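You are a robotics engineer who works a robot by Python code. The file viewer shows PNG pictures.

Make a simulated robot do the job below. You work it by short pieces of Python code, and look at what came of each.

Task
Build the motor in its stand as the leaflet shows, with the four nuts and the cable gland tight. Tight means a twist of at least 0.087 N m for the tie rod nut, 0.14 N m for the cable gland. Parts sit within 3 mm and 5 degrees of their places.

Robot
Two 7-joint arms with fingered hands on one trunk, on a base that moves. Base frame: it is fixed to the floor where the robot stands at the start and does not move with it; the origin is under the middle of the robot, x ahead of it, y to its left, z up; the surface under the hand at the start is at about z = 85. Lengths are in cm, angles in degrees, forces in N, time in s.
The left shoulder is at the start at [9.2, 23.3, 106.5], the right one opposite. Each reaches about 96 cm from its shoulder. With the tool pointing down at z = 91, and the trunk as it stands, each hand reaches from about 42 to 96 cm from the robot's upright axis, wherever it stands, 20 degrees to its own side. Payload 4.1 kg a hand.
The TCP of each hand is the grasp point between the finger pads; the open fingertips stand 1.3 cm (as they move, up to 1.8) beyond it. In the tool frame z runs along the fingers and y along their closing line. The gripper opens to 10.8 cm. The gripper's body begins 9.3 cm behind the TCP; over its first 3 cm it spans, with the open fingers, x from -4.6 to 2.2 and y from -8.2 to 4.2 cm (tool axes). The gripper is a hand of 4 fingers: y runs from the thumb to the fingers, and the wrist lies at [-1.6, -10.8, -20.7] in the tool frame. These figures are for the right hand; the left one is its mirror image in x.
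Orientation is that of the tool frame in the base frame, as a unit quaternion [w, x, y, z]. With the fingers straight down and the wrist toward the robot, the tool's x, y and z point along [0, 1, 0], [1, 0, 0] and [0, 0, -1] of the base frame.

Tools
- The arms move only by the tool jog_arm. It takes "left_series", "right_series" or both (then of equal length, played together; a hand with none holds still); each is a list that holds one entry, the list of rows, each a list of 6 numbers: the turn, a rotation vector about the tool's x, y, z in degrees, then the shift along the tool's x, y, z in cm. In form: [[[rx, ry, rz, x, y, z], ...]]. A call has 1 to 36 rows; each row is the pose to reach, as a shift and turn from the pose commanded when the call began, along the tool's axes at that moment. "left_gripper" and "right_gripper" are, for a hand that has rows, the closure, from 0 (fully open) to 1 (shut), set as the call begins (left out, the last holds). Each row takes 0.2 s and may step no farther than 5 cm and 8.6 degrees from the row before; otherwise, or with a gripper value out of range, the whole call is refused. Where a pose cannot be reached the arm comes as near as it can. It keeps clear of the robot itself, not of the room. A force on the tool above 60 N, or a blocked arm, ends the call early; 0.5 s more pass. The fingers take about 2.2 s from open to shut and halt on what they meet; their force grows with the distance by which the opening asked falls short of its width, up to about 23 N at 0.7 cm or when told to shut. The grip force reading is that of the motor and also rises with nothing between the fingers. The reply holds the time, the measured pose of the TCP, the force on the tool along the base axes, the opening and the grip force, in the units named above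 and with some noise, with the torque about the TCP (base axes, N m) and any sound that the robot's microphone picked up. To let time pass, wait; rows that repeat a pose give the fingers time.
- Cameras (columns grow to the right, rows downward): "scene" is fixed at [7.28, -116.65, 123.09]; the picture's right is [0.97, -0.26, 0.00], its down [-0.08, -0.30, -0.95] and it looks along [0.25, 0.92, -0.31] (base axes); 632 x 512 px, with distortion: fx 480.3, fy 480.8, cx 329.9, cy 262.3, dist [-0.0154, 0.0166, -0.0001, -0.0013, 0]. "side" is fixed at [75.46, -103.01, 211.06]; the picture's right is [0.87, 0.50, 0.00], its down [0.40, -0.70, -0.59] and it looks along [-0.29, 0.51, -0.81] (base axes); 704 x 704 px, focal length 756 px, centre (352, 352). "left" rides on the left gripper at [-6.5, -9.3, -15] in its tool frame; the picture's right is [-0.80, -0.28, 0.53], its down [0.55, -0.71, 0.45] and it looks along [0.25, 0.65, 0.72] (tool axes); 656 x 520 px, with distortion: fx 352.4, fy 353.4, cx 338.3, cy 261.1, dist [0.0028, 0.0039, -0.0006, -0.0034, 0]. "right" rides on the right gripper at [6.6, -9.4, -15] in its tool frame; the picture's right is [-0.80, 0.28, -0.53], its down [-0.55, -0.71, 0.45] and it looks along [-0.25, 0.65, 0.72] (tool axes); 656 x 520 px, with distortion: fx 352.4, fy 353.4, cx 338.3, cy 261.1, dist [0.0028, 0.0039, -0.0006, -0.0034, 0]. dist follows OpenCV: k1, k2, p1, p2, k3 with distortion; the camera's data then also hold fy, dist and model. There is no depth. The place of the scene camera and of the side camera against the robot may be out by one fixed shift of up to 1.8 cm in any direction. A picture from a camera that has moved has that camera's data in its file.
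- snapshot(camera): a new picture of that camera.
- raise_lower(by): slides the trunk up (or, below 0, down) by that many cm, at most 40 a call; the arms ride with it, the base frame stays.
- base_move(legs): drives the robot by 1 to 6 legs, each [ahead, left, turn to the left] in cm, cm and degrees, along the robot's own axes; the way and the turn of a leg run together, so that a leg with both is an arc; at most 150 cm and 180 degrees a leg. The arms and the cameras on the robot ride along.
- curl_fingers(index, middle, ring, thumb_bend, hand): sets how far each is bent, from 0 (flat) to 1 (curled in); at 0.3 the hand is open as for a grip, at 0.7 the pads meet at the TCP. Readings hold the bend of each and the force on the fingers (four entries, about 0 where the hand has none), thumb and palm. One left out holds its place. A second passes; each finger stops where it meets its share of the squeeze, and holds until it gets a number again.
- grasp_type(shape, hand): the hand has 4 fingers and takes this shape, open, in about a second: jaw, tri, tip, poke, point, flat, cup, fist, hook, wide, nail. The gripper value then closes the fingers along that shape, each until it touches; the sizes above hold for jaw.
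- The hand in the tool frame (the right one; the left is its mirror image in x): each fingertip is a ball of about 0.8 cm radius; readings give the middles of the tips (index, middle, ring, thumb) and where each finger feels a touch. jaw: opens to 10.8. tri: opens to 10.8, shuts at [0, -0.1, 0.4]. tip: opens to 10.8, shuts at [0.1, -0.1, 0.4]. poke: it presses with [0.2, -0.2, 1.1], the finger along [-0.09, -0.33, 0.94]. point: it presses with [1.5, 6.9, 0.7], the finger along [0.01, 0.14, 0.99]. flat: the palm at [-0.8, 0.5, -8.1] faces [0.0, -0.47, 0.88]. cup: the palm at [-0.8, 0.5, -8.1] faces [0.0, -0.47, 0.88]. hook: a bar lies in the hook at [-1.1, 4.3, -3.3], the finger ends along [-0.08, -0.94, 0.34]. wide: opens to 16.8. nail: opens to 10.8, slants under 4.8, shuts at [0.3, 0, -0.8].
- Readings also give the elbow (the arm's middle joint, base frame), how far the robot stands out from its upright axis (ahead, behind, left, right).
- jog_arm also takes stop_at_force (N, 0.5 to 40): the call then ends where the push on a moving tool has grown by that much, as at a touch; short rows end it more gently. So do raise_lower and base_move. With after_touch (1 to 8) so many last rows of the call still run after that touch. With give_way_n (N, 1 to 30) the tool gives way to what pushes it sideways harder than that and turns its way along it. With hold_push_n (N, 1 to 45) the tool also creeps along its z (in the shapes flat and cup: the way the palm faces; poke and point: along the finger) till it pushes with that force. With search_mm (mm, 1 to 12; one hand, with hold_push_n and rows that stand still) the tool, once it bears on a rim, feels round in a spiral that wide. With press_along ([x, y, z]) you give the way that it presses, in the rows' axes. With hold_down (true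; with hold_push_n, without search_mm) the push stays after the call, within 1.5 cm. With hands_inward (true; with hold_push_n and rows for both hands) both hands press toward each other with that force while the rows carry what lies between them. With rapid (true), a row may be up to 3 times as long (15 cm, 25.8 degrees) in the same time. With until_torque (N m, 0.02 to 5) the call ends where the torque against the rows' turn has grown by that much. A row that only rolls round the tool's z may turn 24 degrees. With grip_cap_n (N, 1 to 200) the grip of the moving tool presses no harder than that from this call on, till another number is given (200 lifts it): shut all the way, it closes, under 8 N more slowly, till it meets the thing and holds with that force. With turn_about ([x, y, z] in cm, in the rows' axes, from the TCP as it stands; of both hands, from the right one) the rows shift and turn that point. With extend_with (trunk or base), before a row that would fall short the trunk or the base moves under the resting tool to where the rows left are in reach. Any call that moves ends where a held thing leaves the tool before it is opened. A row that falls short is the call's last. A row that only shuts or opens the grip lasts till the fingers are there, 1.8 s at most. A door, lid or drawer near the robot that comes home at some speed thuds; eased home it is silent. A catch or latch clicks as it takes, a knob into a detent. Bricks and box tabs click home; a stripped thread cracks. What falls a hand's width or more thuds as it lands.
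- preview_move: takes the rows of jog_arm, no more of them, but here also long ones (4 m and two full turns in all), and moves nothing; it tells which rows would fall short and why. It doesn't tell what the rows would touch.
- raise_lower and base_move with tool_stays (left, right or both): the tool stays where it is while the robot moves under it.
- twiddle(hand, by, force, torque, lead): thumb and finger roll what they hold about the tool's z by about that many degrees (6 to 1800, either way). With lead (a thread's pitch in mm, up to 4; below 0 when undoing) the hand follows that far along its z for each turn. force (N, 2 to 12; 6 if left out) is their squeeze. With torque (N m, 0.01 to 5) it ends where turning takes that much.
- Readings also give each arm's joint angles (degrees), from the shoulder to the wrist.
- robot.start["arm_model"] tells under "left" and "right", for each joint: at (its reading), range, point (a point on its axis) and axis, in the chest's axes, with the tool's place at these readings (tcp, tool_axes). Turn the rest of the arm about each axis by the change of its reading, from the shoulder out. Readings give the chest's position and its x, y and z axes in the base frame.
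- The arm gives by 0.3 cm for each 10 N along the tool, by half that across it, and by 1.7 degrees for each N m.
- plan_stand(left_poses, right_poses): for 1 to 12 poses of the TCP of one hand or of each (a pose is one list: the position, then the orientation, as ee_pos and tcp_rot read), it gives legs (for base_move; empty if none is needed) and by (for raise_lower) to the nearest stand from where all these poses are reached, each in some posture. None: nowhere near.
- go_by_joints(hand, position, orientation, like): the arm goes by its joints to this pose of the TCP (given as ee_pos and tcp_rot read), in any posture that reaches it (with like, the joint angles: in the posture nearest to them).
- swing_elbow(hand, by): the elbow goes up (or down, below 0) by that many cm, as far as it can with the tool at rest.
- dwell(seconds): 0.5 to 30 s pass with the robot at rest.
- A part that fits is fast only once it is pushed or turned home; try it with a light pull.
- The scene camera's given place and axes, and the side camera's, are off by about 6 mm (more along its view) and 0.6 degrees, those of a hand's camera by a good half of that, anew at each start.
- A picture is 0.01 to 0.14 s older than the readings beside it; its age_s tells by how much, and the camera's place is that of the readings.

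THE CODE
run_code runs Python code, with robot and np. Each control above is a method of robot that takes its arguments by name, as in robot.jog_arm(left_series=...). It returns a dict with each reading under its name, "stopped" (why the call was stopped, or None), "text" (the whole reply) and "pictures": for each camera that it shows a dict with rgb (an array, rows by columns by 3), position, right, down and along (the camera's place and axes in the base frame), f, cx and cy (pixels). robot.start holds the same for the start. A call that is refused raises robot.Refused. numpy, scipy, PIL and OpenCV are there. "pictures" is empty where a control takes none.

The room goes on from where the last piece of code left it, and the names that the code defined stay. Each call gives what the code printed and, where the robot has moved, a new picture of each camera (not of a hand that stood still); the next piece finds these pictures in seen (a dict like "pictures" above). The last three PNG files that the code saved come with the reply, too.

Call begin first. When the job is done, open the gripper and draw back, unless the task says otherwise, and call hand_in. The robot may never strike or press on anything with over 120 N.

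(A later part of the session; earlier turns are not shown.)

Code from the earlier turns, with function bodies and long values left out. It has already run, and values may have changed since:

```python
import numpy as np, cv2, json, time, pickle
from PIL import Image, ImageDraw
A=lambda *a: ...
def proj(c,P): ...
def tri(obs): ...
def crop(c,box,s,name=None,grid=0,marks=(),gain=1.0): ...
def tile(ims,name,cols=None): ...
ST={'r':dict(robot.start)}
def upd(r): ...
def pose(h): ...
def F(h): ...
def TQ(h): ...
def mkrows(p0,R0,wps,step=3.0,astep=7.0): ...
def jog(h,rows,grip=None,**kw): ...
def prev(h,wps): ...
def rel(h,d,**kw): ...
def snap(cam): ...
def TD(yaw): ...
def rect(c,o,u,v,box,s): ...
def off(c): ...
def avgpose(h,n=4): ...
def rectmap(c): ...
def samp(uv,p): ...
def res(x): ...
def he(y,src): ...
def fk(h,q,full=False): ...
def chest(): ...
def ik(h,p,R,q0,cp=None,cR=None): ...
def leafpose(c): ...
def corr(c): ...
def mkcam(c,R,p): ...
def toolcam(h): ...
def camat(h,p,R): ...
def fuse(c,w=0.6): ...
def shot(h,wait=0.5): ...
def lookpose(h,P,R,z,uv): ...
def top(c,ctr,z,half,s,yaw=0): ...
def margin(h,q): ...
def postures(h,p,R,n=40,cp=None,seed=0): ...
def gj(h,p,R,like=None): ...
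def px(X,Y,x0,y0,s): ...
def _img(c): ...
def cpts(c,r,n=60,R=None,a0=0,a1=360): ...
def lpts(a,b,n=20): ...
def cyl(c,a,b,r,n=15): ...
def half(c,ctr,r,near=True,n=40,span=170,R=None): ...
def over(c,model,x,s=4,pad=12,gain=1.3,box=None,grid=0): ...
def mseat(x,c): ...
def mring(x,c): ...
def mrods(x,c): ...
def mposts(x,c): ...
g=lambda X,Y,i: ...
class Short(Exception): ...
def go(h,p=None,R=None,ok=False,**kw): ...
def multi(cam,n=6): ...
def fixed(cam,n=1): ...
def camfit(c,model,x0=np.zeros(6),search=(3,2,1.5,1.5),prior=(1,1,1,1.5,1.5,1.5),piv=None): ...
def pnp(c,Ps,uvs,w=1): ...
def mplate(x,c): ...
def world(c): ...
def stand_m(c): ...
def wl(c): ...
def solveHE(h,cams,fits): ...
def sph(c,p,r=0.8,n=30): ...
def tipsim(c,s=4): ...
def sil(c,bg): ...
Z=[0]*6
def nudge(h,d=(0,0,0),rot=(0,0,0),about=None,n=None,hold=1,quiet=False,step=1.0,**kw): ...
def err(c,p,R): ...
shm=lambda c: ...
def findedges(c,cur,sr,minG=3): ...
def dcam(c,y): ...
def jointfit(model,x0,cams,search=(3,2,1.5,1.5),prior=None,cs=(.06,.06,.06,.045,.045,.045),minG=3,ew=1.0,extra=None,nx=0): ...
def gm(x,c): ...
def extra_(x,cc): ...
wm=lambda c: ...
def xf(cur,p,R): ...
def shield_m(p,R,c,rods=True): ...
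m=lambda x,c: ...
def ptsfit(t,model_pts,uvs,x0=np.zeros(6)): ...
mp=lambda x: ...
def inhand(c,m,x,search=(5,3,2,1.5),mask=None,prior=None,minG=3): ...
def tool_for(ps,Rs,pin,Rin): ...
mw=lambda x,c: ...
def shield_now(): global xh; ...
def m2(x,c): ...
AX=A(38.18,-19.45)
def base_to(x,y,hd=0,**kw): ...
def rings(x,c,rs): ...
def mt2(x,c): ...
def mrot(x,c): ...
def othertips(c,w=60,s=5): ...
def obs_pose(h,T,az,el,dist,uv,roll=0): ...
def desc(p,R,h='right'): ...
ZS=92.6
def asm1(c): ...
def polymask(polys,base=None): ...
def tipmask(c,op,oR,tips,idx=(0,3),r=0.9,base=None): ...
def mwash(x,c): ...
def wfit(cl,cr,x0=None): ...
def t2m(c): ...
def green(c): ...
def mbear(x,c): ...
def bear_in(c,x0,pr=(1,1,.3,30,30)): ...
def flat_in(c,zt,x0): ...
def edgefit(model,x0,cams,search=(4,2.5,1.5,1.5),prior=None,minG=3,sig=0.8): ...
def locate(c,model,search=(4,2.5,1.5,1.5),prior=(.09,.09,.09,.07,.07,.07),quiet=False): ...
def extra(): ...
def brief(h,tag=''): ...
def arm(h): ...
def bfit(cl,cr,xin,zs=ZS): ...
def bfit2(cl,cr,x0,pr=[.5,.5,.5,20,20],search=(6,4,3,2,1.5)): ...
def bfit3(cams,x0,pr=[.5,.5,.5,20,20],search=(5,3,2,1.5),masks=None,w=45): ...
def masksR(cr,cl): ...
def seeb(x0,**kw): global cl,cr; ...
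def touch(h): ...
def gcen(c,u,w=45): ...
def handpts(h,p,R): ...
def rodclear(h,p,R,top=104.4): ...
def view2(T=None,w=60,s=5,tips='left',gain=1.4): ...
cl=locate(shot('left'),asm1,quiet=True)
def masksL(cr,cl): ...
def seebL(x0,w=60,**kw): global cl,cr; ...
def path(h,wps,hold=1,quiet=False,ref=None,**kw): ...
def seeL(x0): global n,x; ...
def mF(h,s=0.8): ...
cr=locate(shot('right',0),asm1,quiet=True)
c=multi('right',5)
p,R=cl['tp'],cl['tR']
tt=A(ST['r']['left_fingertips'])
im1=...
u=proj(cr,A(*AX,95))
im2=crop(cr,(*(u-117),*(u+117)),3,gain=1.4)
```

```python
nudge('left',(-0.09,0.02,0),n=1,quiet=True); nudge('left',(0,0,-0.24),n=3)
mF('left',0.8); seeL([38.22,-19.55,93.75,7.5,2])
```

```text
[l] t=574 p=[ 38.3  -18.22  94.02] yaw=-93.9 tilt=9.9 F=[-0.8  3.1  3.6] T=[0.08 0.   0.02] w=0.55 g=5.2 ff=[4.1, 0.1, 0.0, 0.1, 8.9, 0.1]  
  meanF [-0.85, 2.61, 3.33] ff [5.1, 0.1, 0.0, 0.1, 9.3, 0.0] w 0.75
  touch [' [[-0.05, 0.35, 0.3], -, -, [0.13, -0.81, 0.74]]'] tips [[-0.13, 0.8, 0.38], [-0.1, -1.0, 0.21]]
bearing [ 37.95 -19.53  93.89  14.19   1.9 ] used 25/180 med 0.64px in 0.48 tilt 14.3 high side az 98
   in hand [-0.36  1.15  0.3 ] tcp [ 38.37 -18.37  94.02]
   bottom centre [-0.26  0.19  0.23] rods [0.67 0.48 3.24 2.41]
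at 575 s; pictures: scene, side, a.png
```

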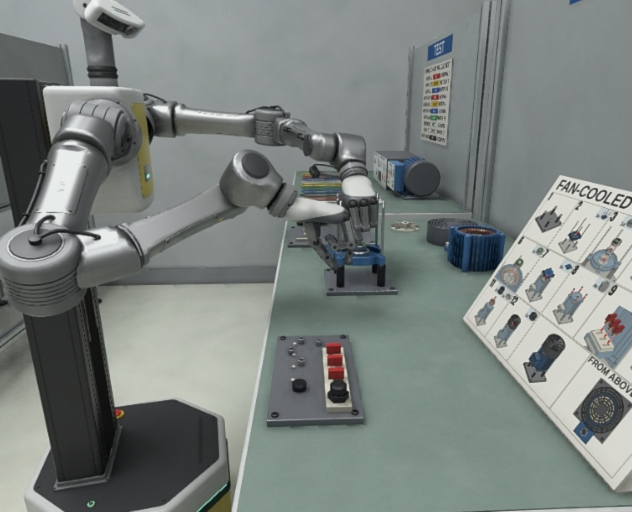

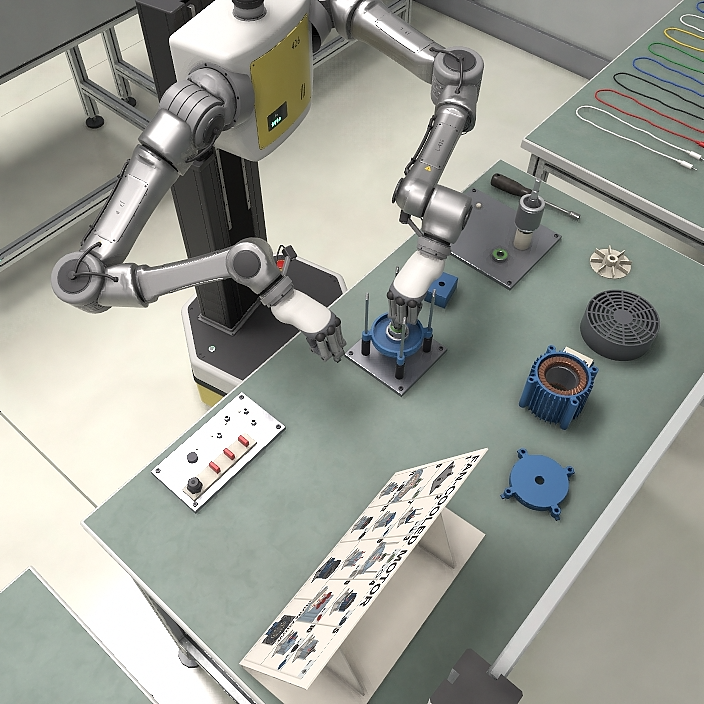

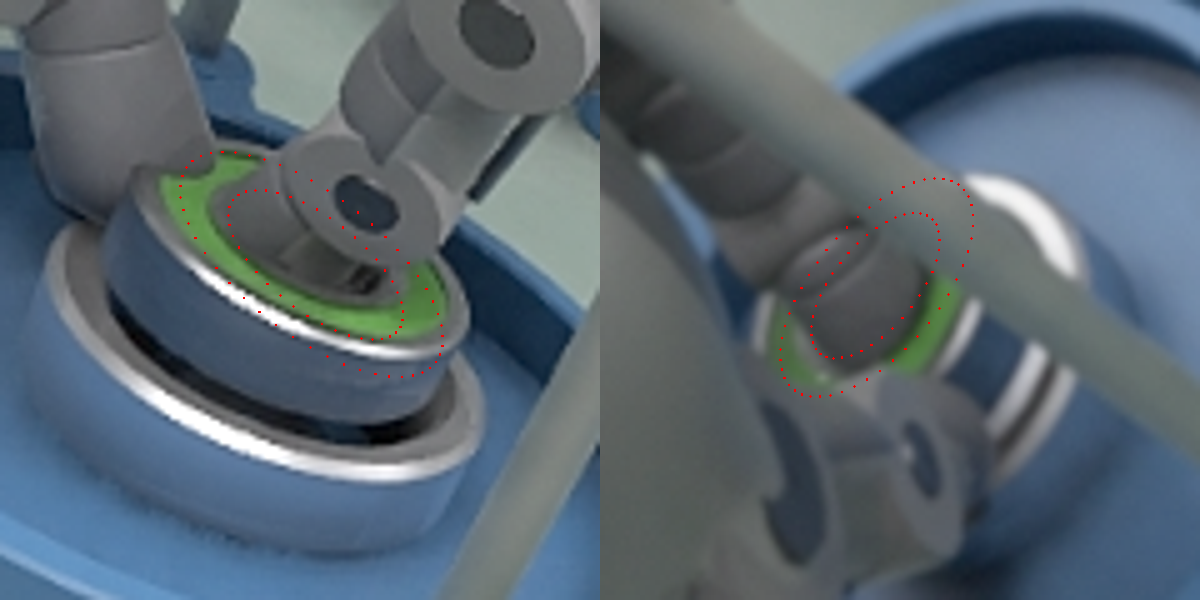

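```python
nudge('left',(0,0.05,0.6),n=4,quiet=True); mF('left',0.6)
nudge('left',(-0.1,-1.35,0),n=5); 
cl=locate(shot('left'),asm1,quiet=True); g=cl['tp']+cl['tR']@A(-0.14,1.1,0.25); print(g)
seeL([*g,4,2])
```

```text
meanF [0.31, -0.12, -0.53] ff [2.6, 0.0, 0.1, 0.0, 2.2, 0.1] w 0.34
  touch [' [[-0.04, 0.44, 0.33], -, -, [0.06, -0.62, 0.5]]'] tips [[-0.18, 0.95, 0.41], [-0.11, -1.01, 0.34]]
[l] t=578 p=[ 38.22 -19.7   94.59] yaw=-94.1 tilt=10.0 F=[ 0.  0. -1.] T=[0.   0.   0.04] w=0.34 g=3.3 ff=[2.6, 0.0, 0.0, 0.1, 2.2, 0.0]  
[ 38.06 -20.88  94.45]
bearing [ 38.06 -20.81  94.39   1.84   1.83] used 39/180 med 0.23px in 0.79 tilt 2.6 high side az 135
   in hand [-0.15  1.02  0.3 ] tcp [ 38.27 -19.76  94.52]
   bottom centre [-0.15 -1.32  0.69] rods [0.79 0.64 2.72 1.25]
at 579 s; pictures: scene, left, side, a.png
```

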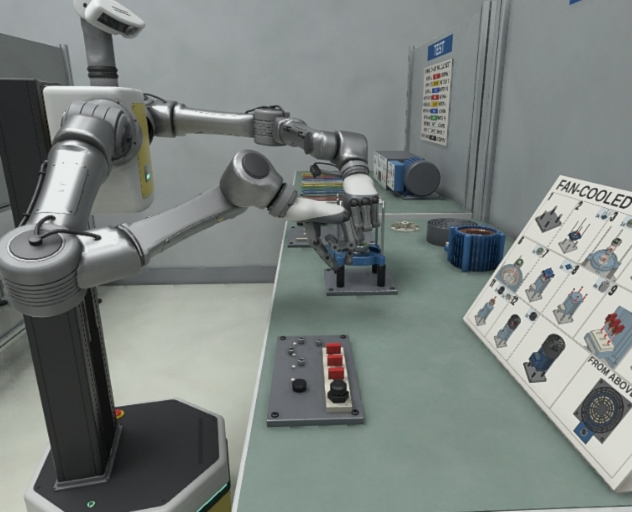

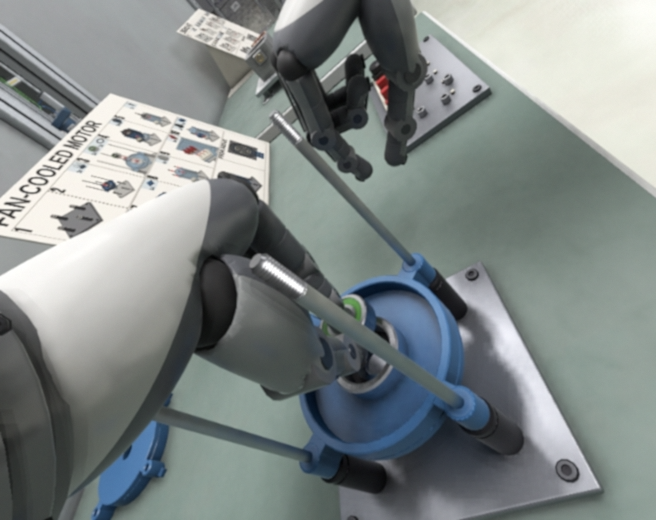

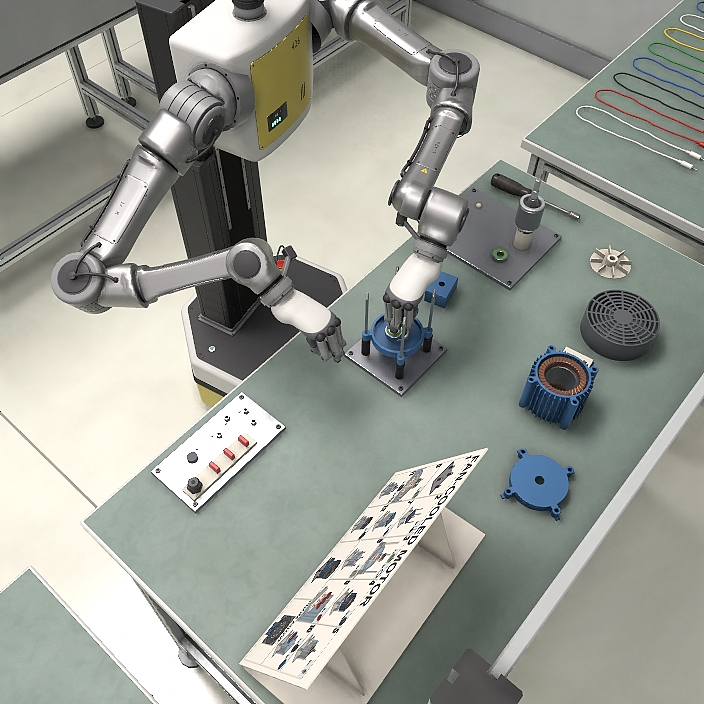

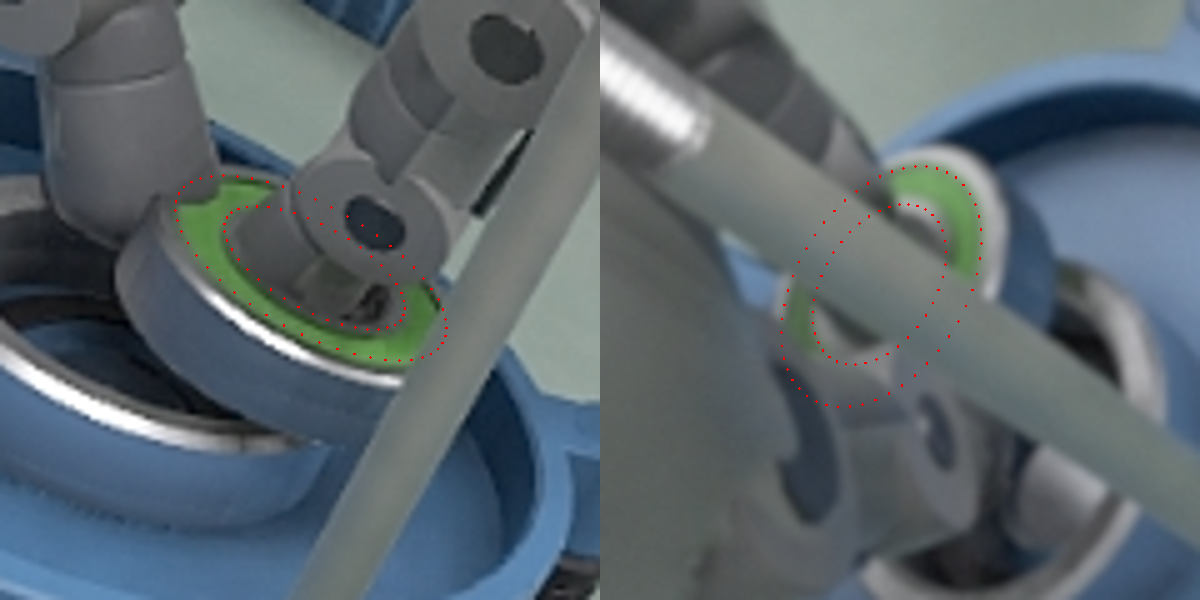

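```python
nudge('left',(0,0,-0.55),n=4,quiet=True); mF('left',0.6)
nudge('left',(0,0,-0.12),n=2,quiet=True); mF('left',0.6)
seeL([38.06,-20.8,93.72,1,1])
```

```text
meanF [-0.15, 0.03, -0.39] ff [2.7, 0.1, 0.0, 0.1, 2.1, 0.1] w 0.34
  touch [' [[-0.07, 0.29, 0.43], -, -, [0.0, -0.61, 0.43]]'] tips [[-0.14, 0.94, 0.39], [-0.11, -1.01, 0.34]]
  meanF [0.05, -0.02, -0.11] ff [3.0, 0.1, 0.1, 0.0, 2.2, 0.1] w 0.31
  touch [' [[-0.11, 0.54, 0.41], -, -, [0.03, -0.63, 0.29]]'] tips [[-0.14, 0.94, 0.39], [-0.11, -1.01, 0.34]]
bearing [ 37.95 -20.79  93.81   3.85   2.1 ] used 36/180 med 0.24px in 0.75 tilt 4.4 high side az 119
   in hand [-0.25  1.01  0.24] tcp [ 38.26 -19.77  93.9 ]
   bottom centre [-0.28 -1.26  0.11] rods [0.44 0.63 2.7  1.25]
at 583 s; pictures: scene, left, side, a.png
```

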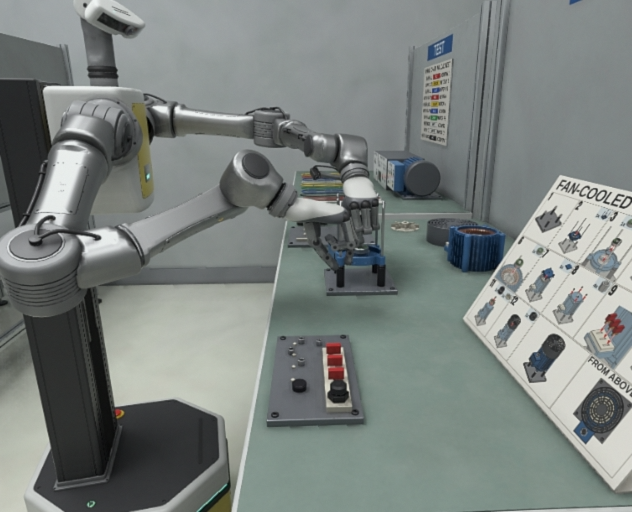

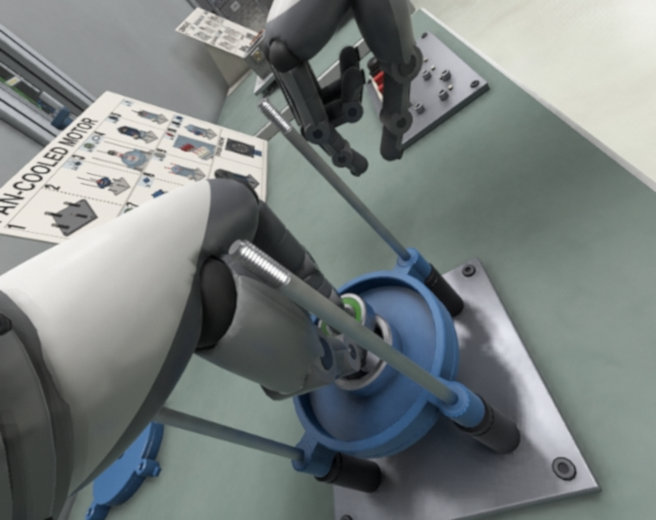

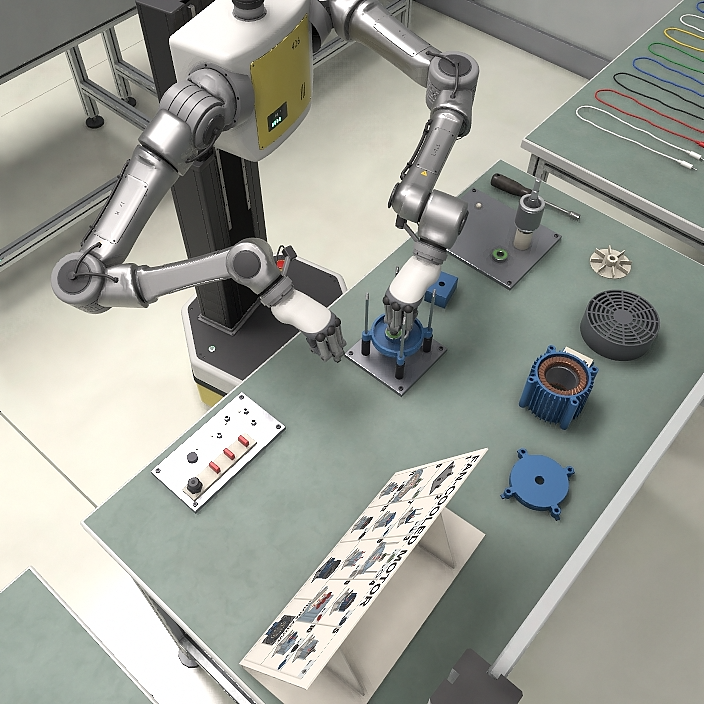

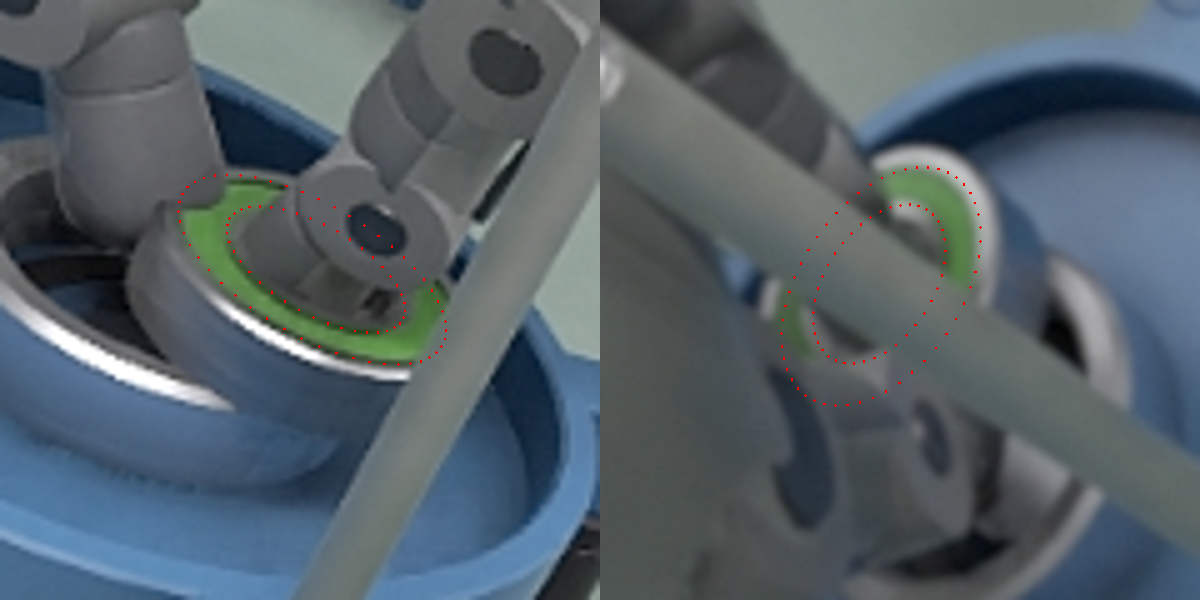

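```python
nudge('left',(0,0,-0.04),n=1,quiet=True)
jog('left',[Z]*4,grip=0.86); mF('left',0.6)
seeL([38.06,-20.8,93.7,0,0])
```

```text
meanF [0.11, -0.29, -0.3] ff [3.4, 0.0, 0.0, 0.1, 0.0, 0.1] w 1.44
  touch [' [[0.15, 1.61, 0.52], -, -, -]'] tips [[-0.05, 1.42, 0.39], [0.0, -1.54, 0.35]]
bearing [ 38.07 -20.87  93.77   4.76   8.66] used 39/180 med 0.50px in 0.59 tilt 9.9 high side az 151
   in hand [-0.2   1.08  0.24] tcp [ 38.34 -19.78  93.84]
   bottom centre [-0.27 -1.33  0.09] rods [0.36 0.71 2.77 1.2 ]
at 586 s; pictures: scene, left, side, a.png
```

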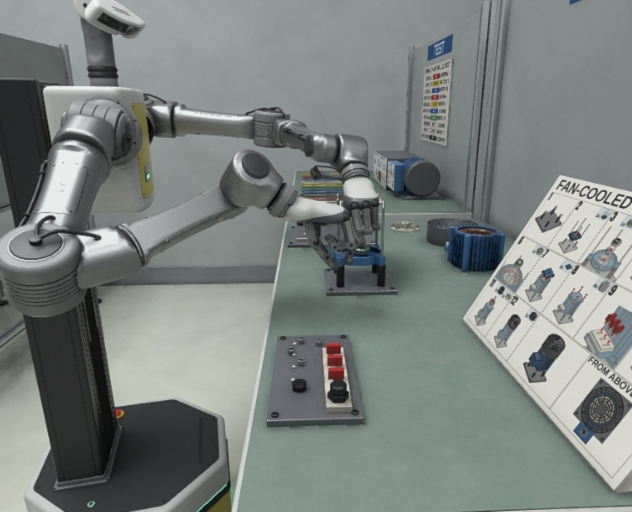

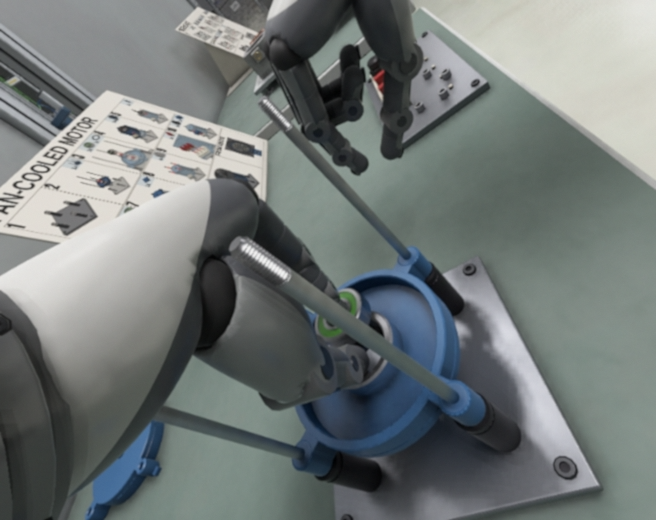

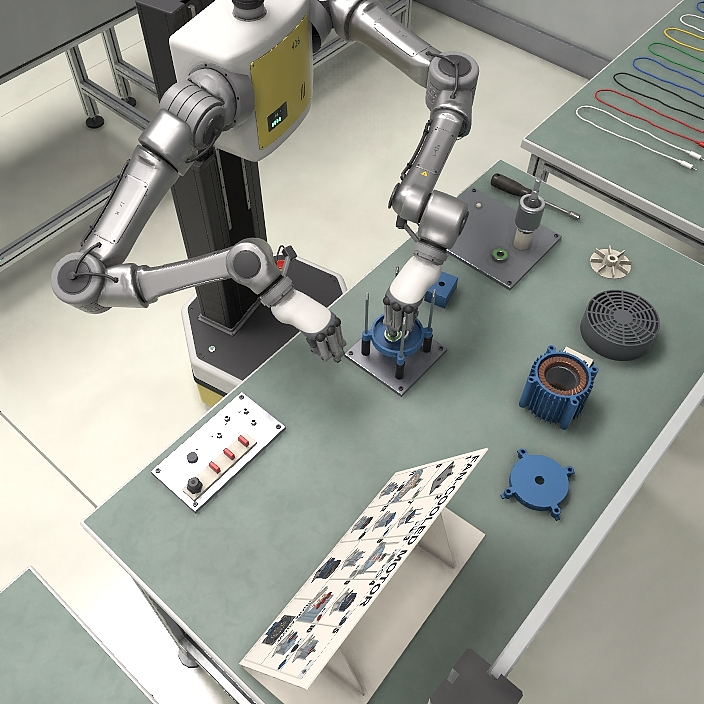

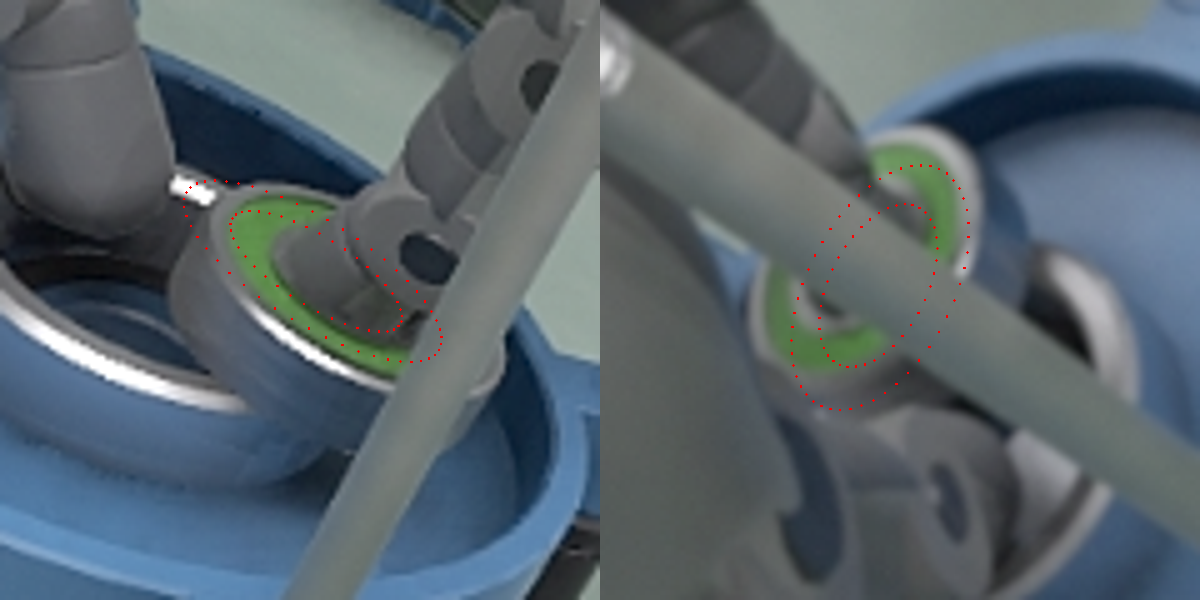

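```python
g=cl['tp']+cl['tR']@A(-0.05,1.55,0.3); print(g)
x=bfit3([cr,cl],[*g,4,0],masks=masksL(cr,cl),w=60); print(cl['tR'].T@(x[:3]-cl['tp'])); Image.open('a.png').save('b.png')
pin=cl['tR'].T@(x[:3]-cl['tp'])
nudge('left',(0,0,0.3),n=3,quiet=True); mF('left',1.0)
cl=locate(shot('left'),asm1,quiet=True); seeL([*(cl['tp']+cl['tR']@pin),x[3],x[4]])
```

```text
[ 38.19 -21.35  93.79]
bearing [ 38.21 -21.35  93.84   2.23   0.72] used 47/180 med 0.19px in 0.83 tilt 2.3 high side az 108
[-0.03  1.56  0.25]
  meanF [0.26, 0.04, -0.36] ff [3.5, 0.0, 0.0, 0.0, 0.0, 0.1] w 1.48
  touch [' [[-0.06, 1.6, 0.33], -, -, -]'] tips [[-0.09, 1.41, 0.44], [0.0, -1.54, 0.35]]
bearing [ 38.13 -21.43  94.08   1.32   0.71] used 41/180 med 0.12px in 0.88 tilt 1.5 high side az 118
   in hand [-0.02  1.58  0.26] tcp [ 38.26 -19.83  94.08]
   bottom centre [-0.06 -1.95  0.38] rods [0.76 0.65 2.68 1.2 ]
at 589 s; pictures: scene, side, b.png, a.png
```

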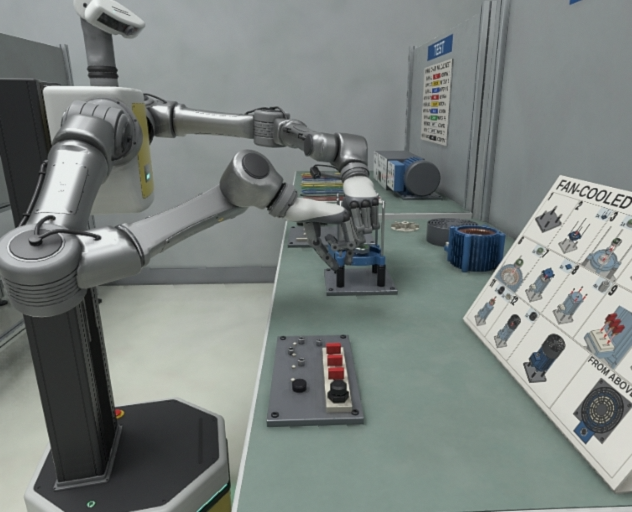

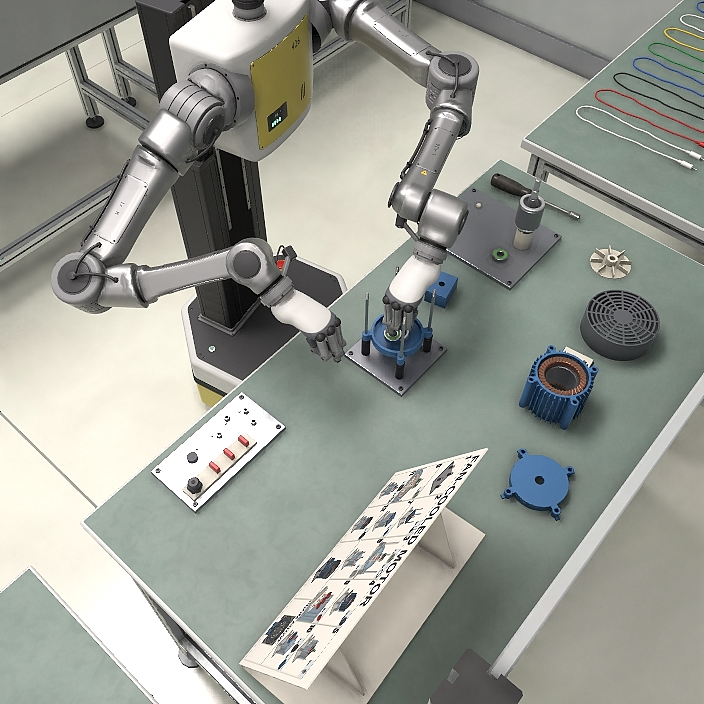

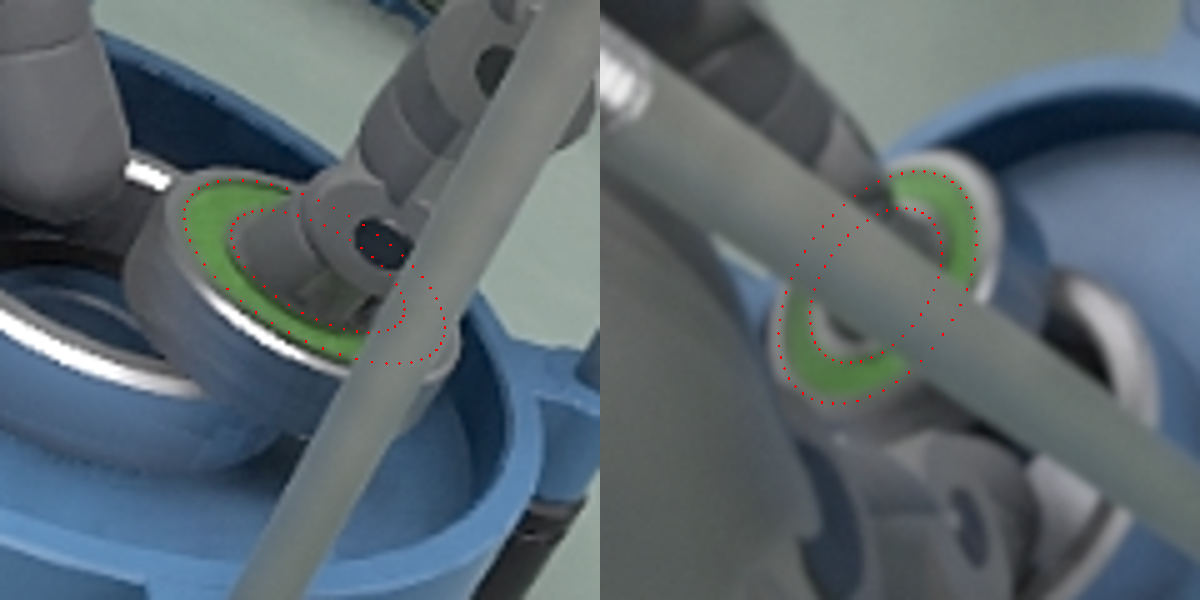

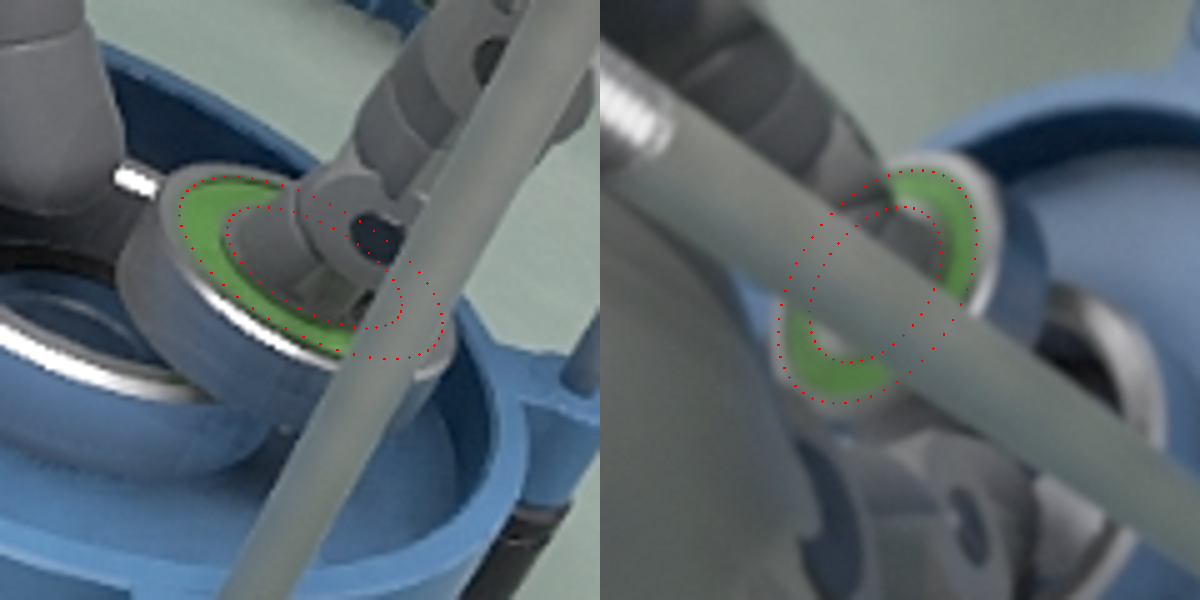

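```python
pin=cl['tR'].T@(x[:3]-cl['tp'])
def seeP():
    global cl
    cl=locate(shot('left'),asm1,quiet=True); seeL([*(cl['tp']+cl['tR']@pin),x[3],x[4]])
nudge('left',(0,0,0.35),n=3,quiet=True)
nudge('left',(0.06,1.95,0),n=8,stop_at_force=5); mF('left',0.6)
seeP()
```

```text
[l] t=592 p=[ 38.19 -17.74  94.6 ] yaw=-94.0 tilt=10.0 F=[0.  0.2 0.6] T=[ 0.03 -0.01  0.04] w=1.33 g=0.1 ff=[3.5, 0.1, 0.0, 0.0, 0.0, 0.1]  
  meanF [0.07, -0.04, -0.07] ff [3.4, 0.0, 0.0, 0.0, 0.1, 0.0] w 1.32
  touch [' [[-0.06, 1.64, 0.52], -, -, -]'] tips [[-0.1, 1.4, 0.5], [0.0, -1.54, 0.35]]
bearing [ 38.19 -19.45  94.56   4.05   0.59] used 47/180 med 0.26px in 0.66 tilt 4.1 high side az 98
   in hand [-0.09  1.58  0.2 ] tcp [ 38.38 -17.87  94.5 ]
   bottom centre [-0.    0.07  0.86] rods [0.6  0.44 3.41 2.89]
at 594 s; pictures: scene, left, side, a.png
```

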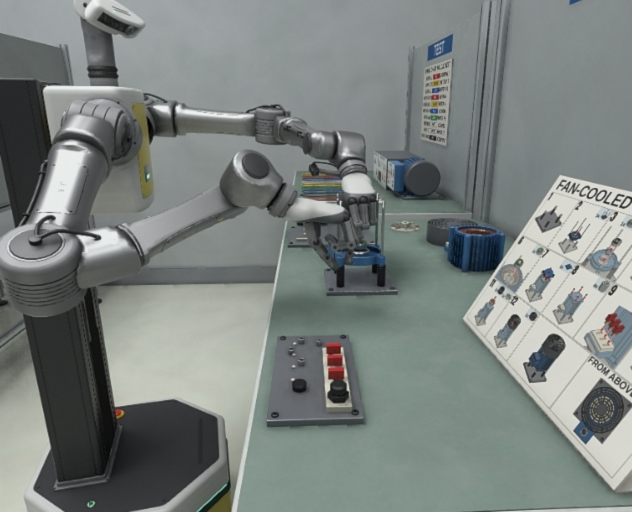

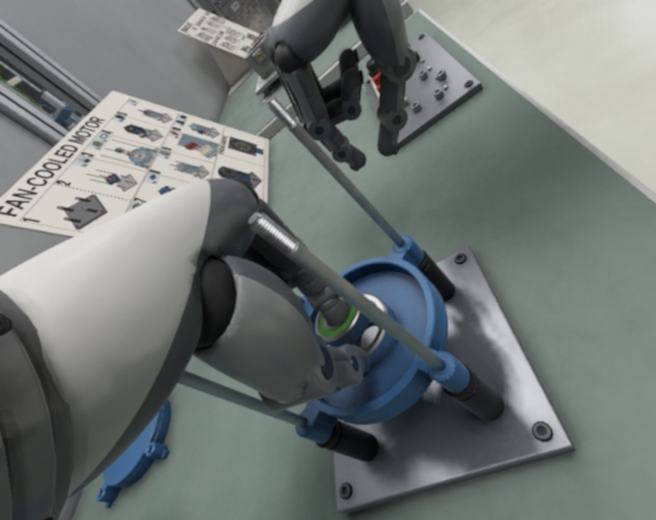

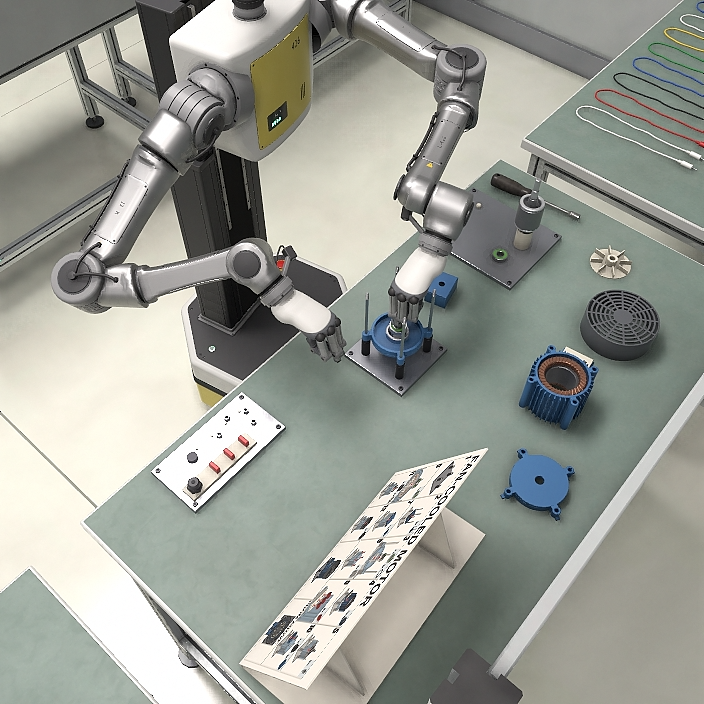

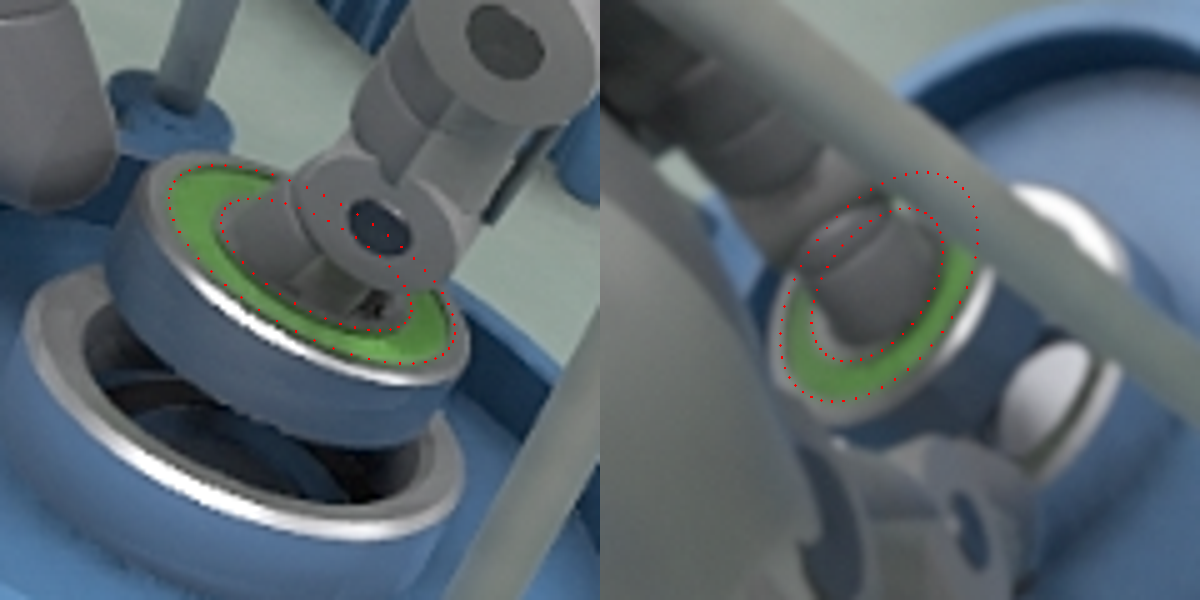

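```python
nudge('left',(0,-0.04,-0.62),n=4,quiet=True); mF('left',0.6); seeP()
```

```text
meanF [-0.28, -0.15, -0.43] ff [3.4, 0.1, 0.1, 0.0, 0.1, 0.0] w 1.42
  touch [' [[0.02, 1.56, 0.49], -, -, -]'] tips [[0.03, 1.46, 0.49], [0.0, -1.54, 0.35]]
bearing [ 38.19 -19.44  93.81   1.3    1.36] used 46/180 med 0.24px in 0.80 tilt 1.9 high side az 136
   in hand [-0.07  1.54  0.26] tcp [ 38.35 -17.89  93.82]
   bottom centre [-0.01  0.04  0.11] rods [0.63 0.41 3.37 2.89]
at 597 s; pictures: scene, left, side, a.png
```

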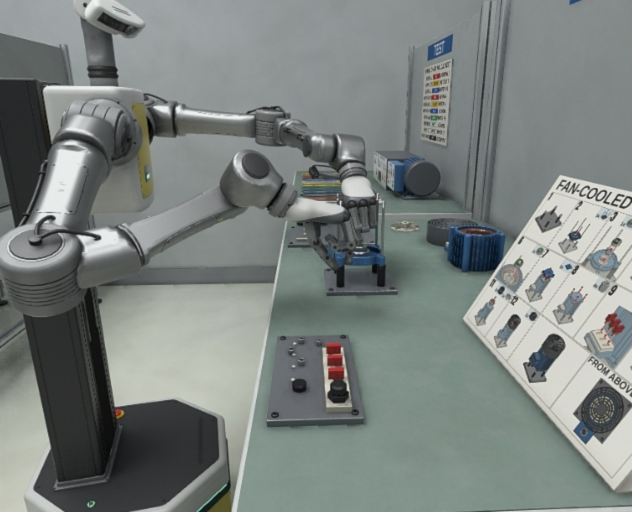

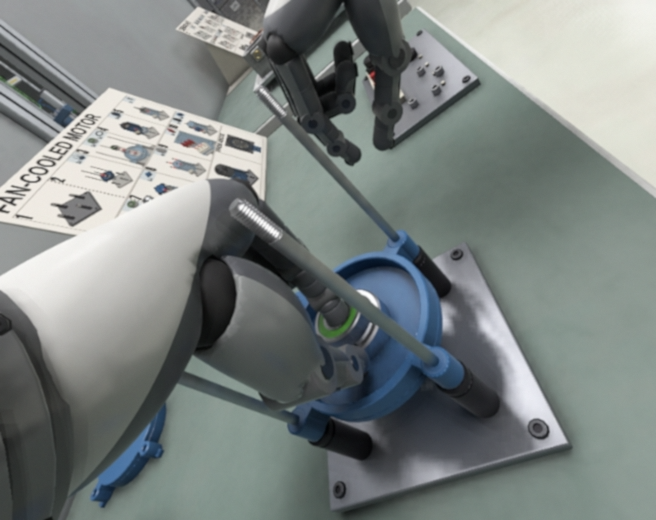

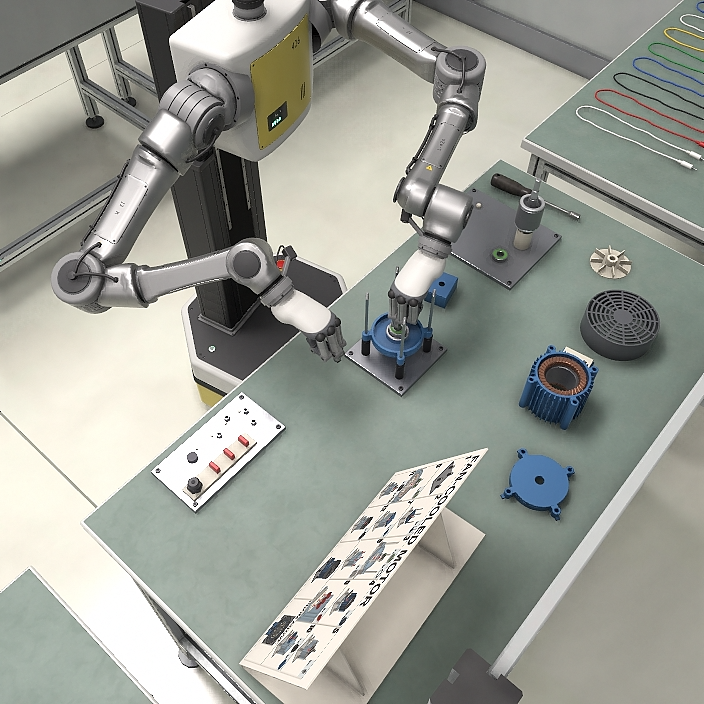

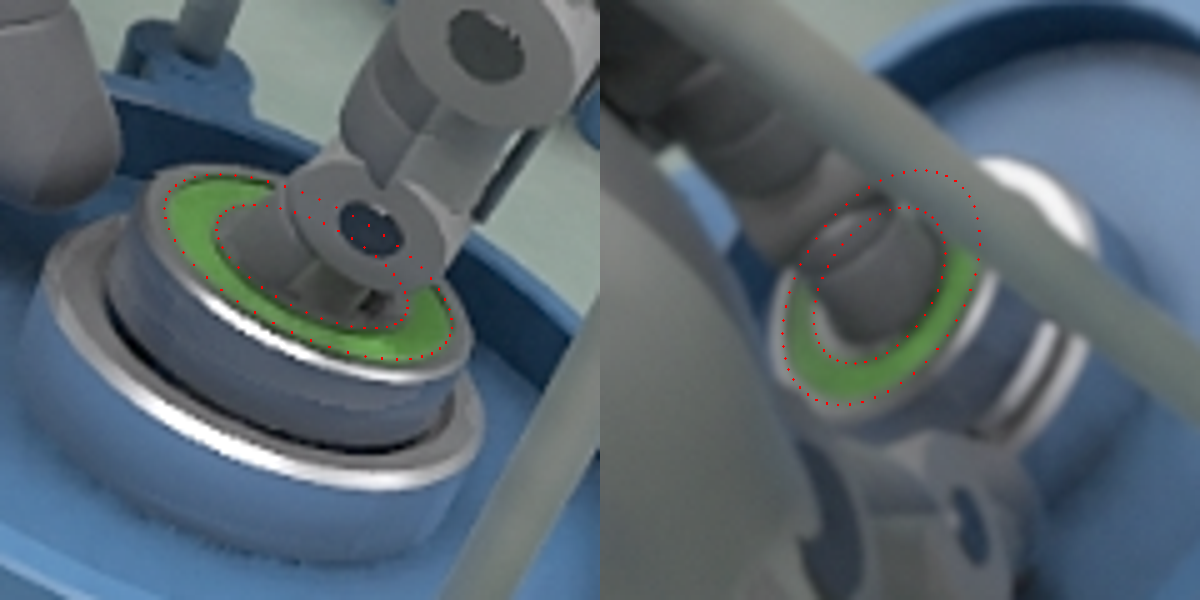

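```python
nudge('left',(0.01,-0.04,-0.3),n=4,quiet=True); mF('left',0.6); seeP()
```

```text
meanF [0.46, 0.46, -0.1] ff [3.7, 0.1, 0.1, 0.1, 0.0, 0.0] w 1.43
  touch [' [[-0.05, 1.65, 0.53], -, -, -]'] tips [[0.05, 1.42, 0.36], [0.0, -1.54, 0.35]]
bearing [ 38.3  -19.47  93.47   3.59   1.04] used 53/180 med 0.26px in 0.85 tilt 3.7 high side az 106
   in hand [0.04 1.52 0.38] tcp [ 38.34 -17.91  93.59]
   bottom centre [ 0.1   0.05 -0.23] rods [0.65 0.4  3.36 2.88]
at 600 s; pictures: scene, side, a.png
```

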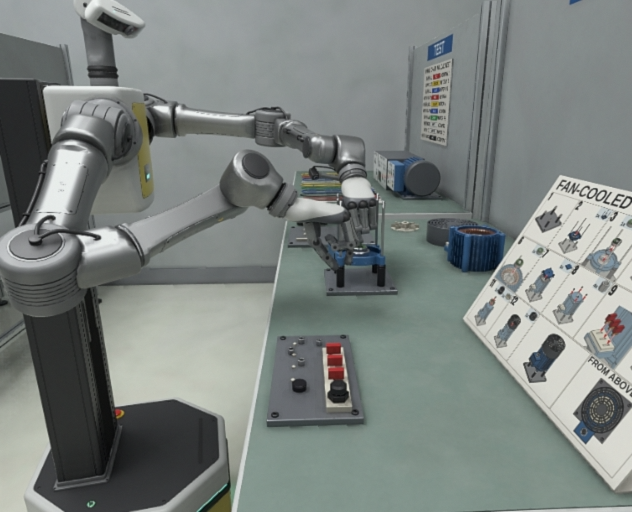

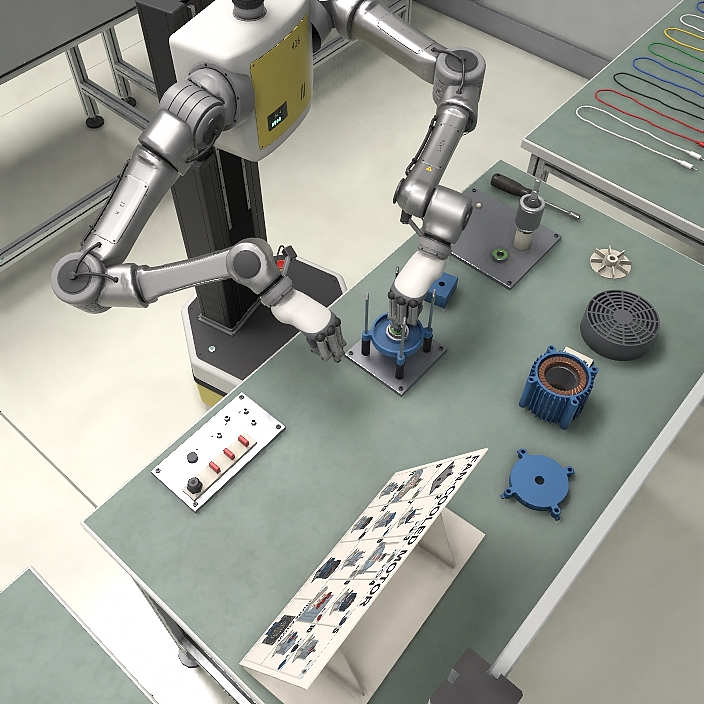

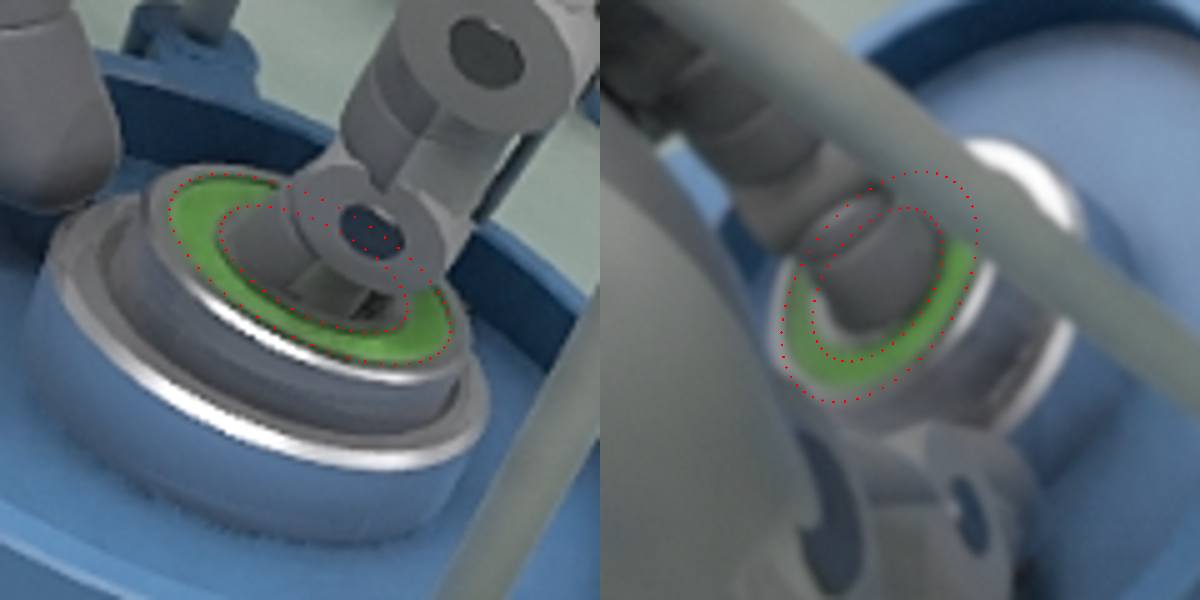

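```python
for k in range(6):
    nudge('left',(0,0,-0.2),n=2,quiet=True); f=mF('left',0.6)
    if np.linalg.norm(f)>3: break
print(k,pose('left')[0]); seeP()
```

```text
meanF [0.31, -0.34, -0.04] ff [3.7, 0.0, 0.1, 0.1, 0.0, 0.0] w 1.35
  touch [' [[-0.03, 1.68, 0.46], -, -, -]'] tips [[0.05, 1.42, 0.36], [0.0, -1.54, 0.35]]
  meanF [0.33, 0.86, -0.08] ff [4.3, 0.0, 0.1, 0.0, 0.4, 0.0] w 1.36
  touch [' [[-0.13, 1.68, 0.53], -, -, [0.12, -0.75, 0.52]]'] tips [[-0.01, 1.39, 0.39], [-0.01, -1.47, 0.38]]
  meanF [-0.01, 1.31, -0.27] ff [4.5, 0.0, 0.1, 0.0, 0.5, 0.0] w 1.24
  touch [' [[0.03, 1.85, 0.49], -, -, [0.09, -0.8, 0.51]]'] tips [[-0.09, 1.37, 0.51], [0.04, -1.67, 0.43]]
  meanF [1.36, 0.95, 2.94] ff [4.1, 0.0, 0.0, 0.0, 4.7, 0.1] w 1.39
  touch [' [[0.07, 1.65, 0.5], -, -, [-0.31, -1.64, 1.09]]'] tips [[-0.01, 1.5, 0.39], [0.06, -1.44, 0.3]]
3 [ 38.25 -17.64  92.97]
bearing [ 38.38 -19.43  92.68   2.11   1.06] used 40/180 med 0.27px in 0.88 tilt 2.4 high side az 117
   in hand [0.12 1.48 0.47] tcp [ 38.34 -17.88  92.9 ]
   bottom centre [ 0.18  0.06 -1.02] rods [0.65 0.39 3.37 2.9 ]
at 606 s; pictures: scene, left, side, a.png
```

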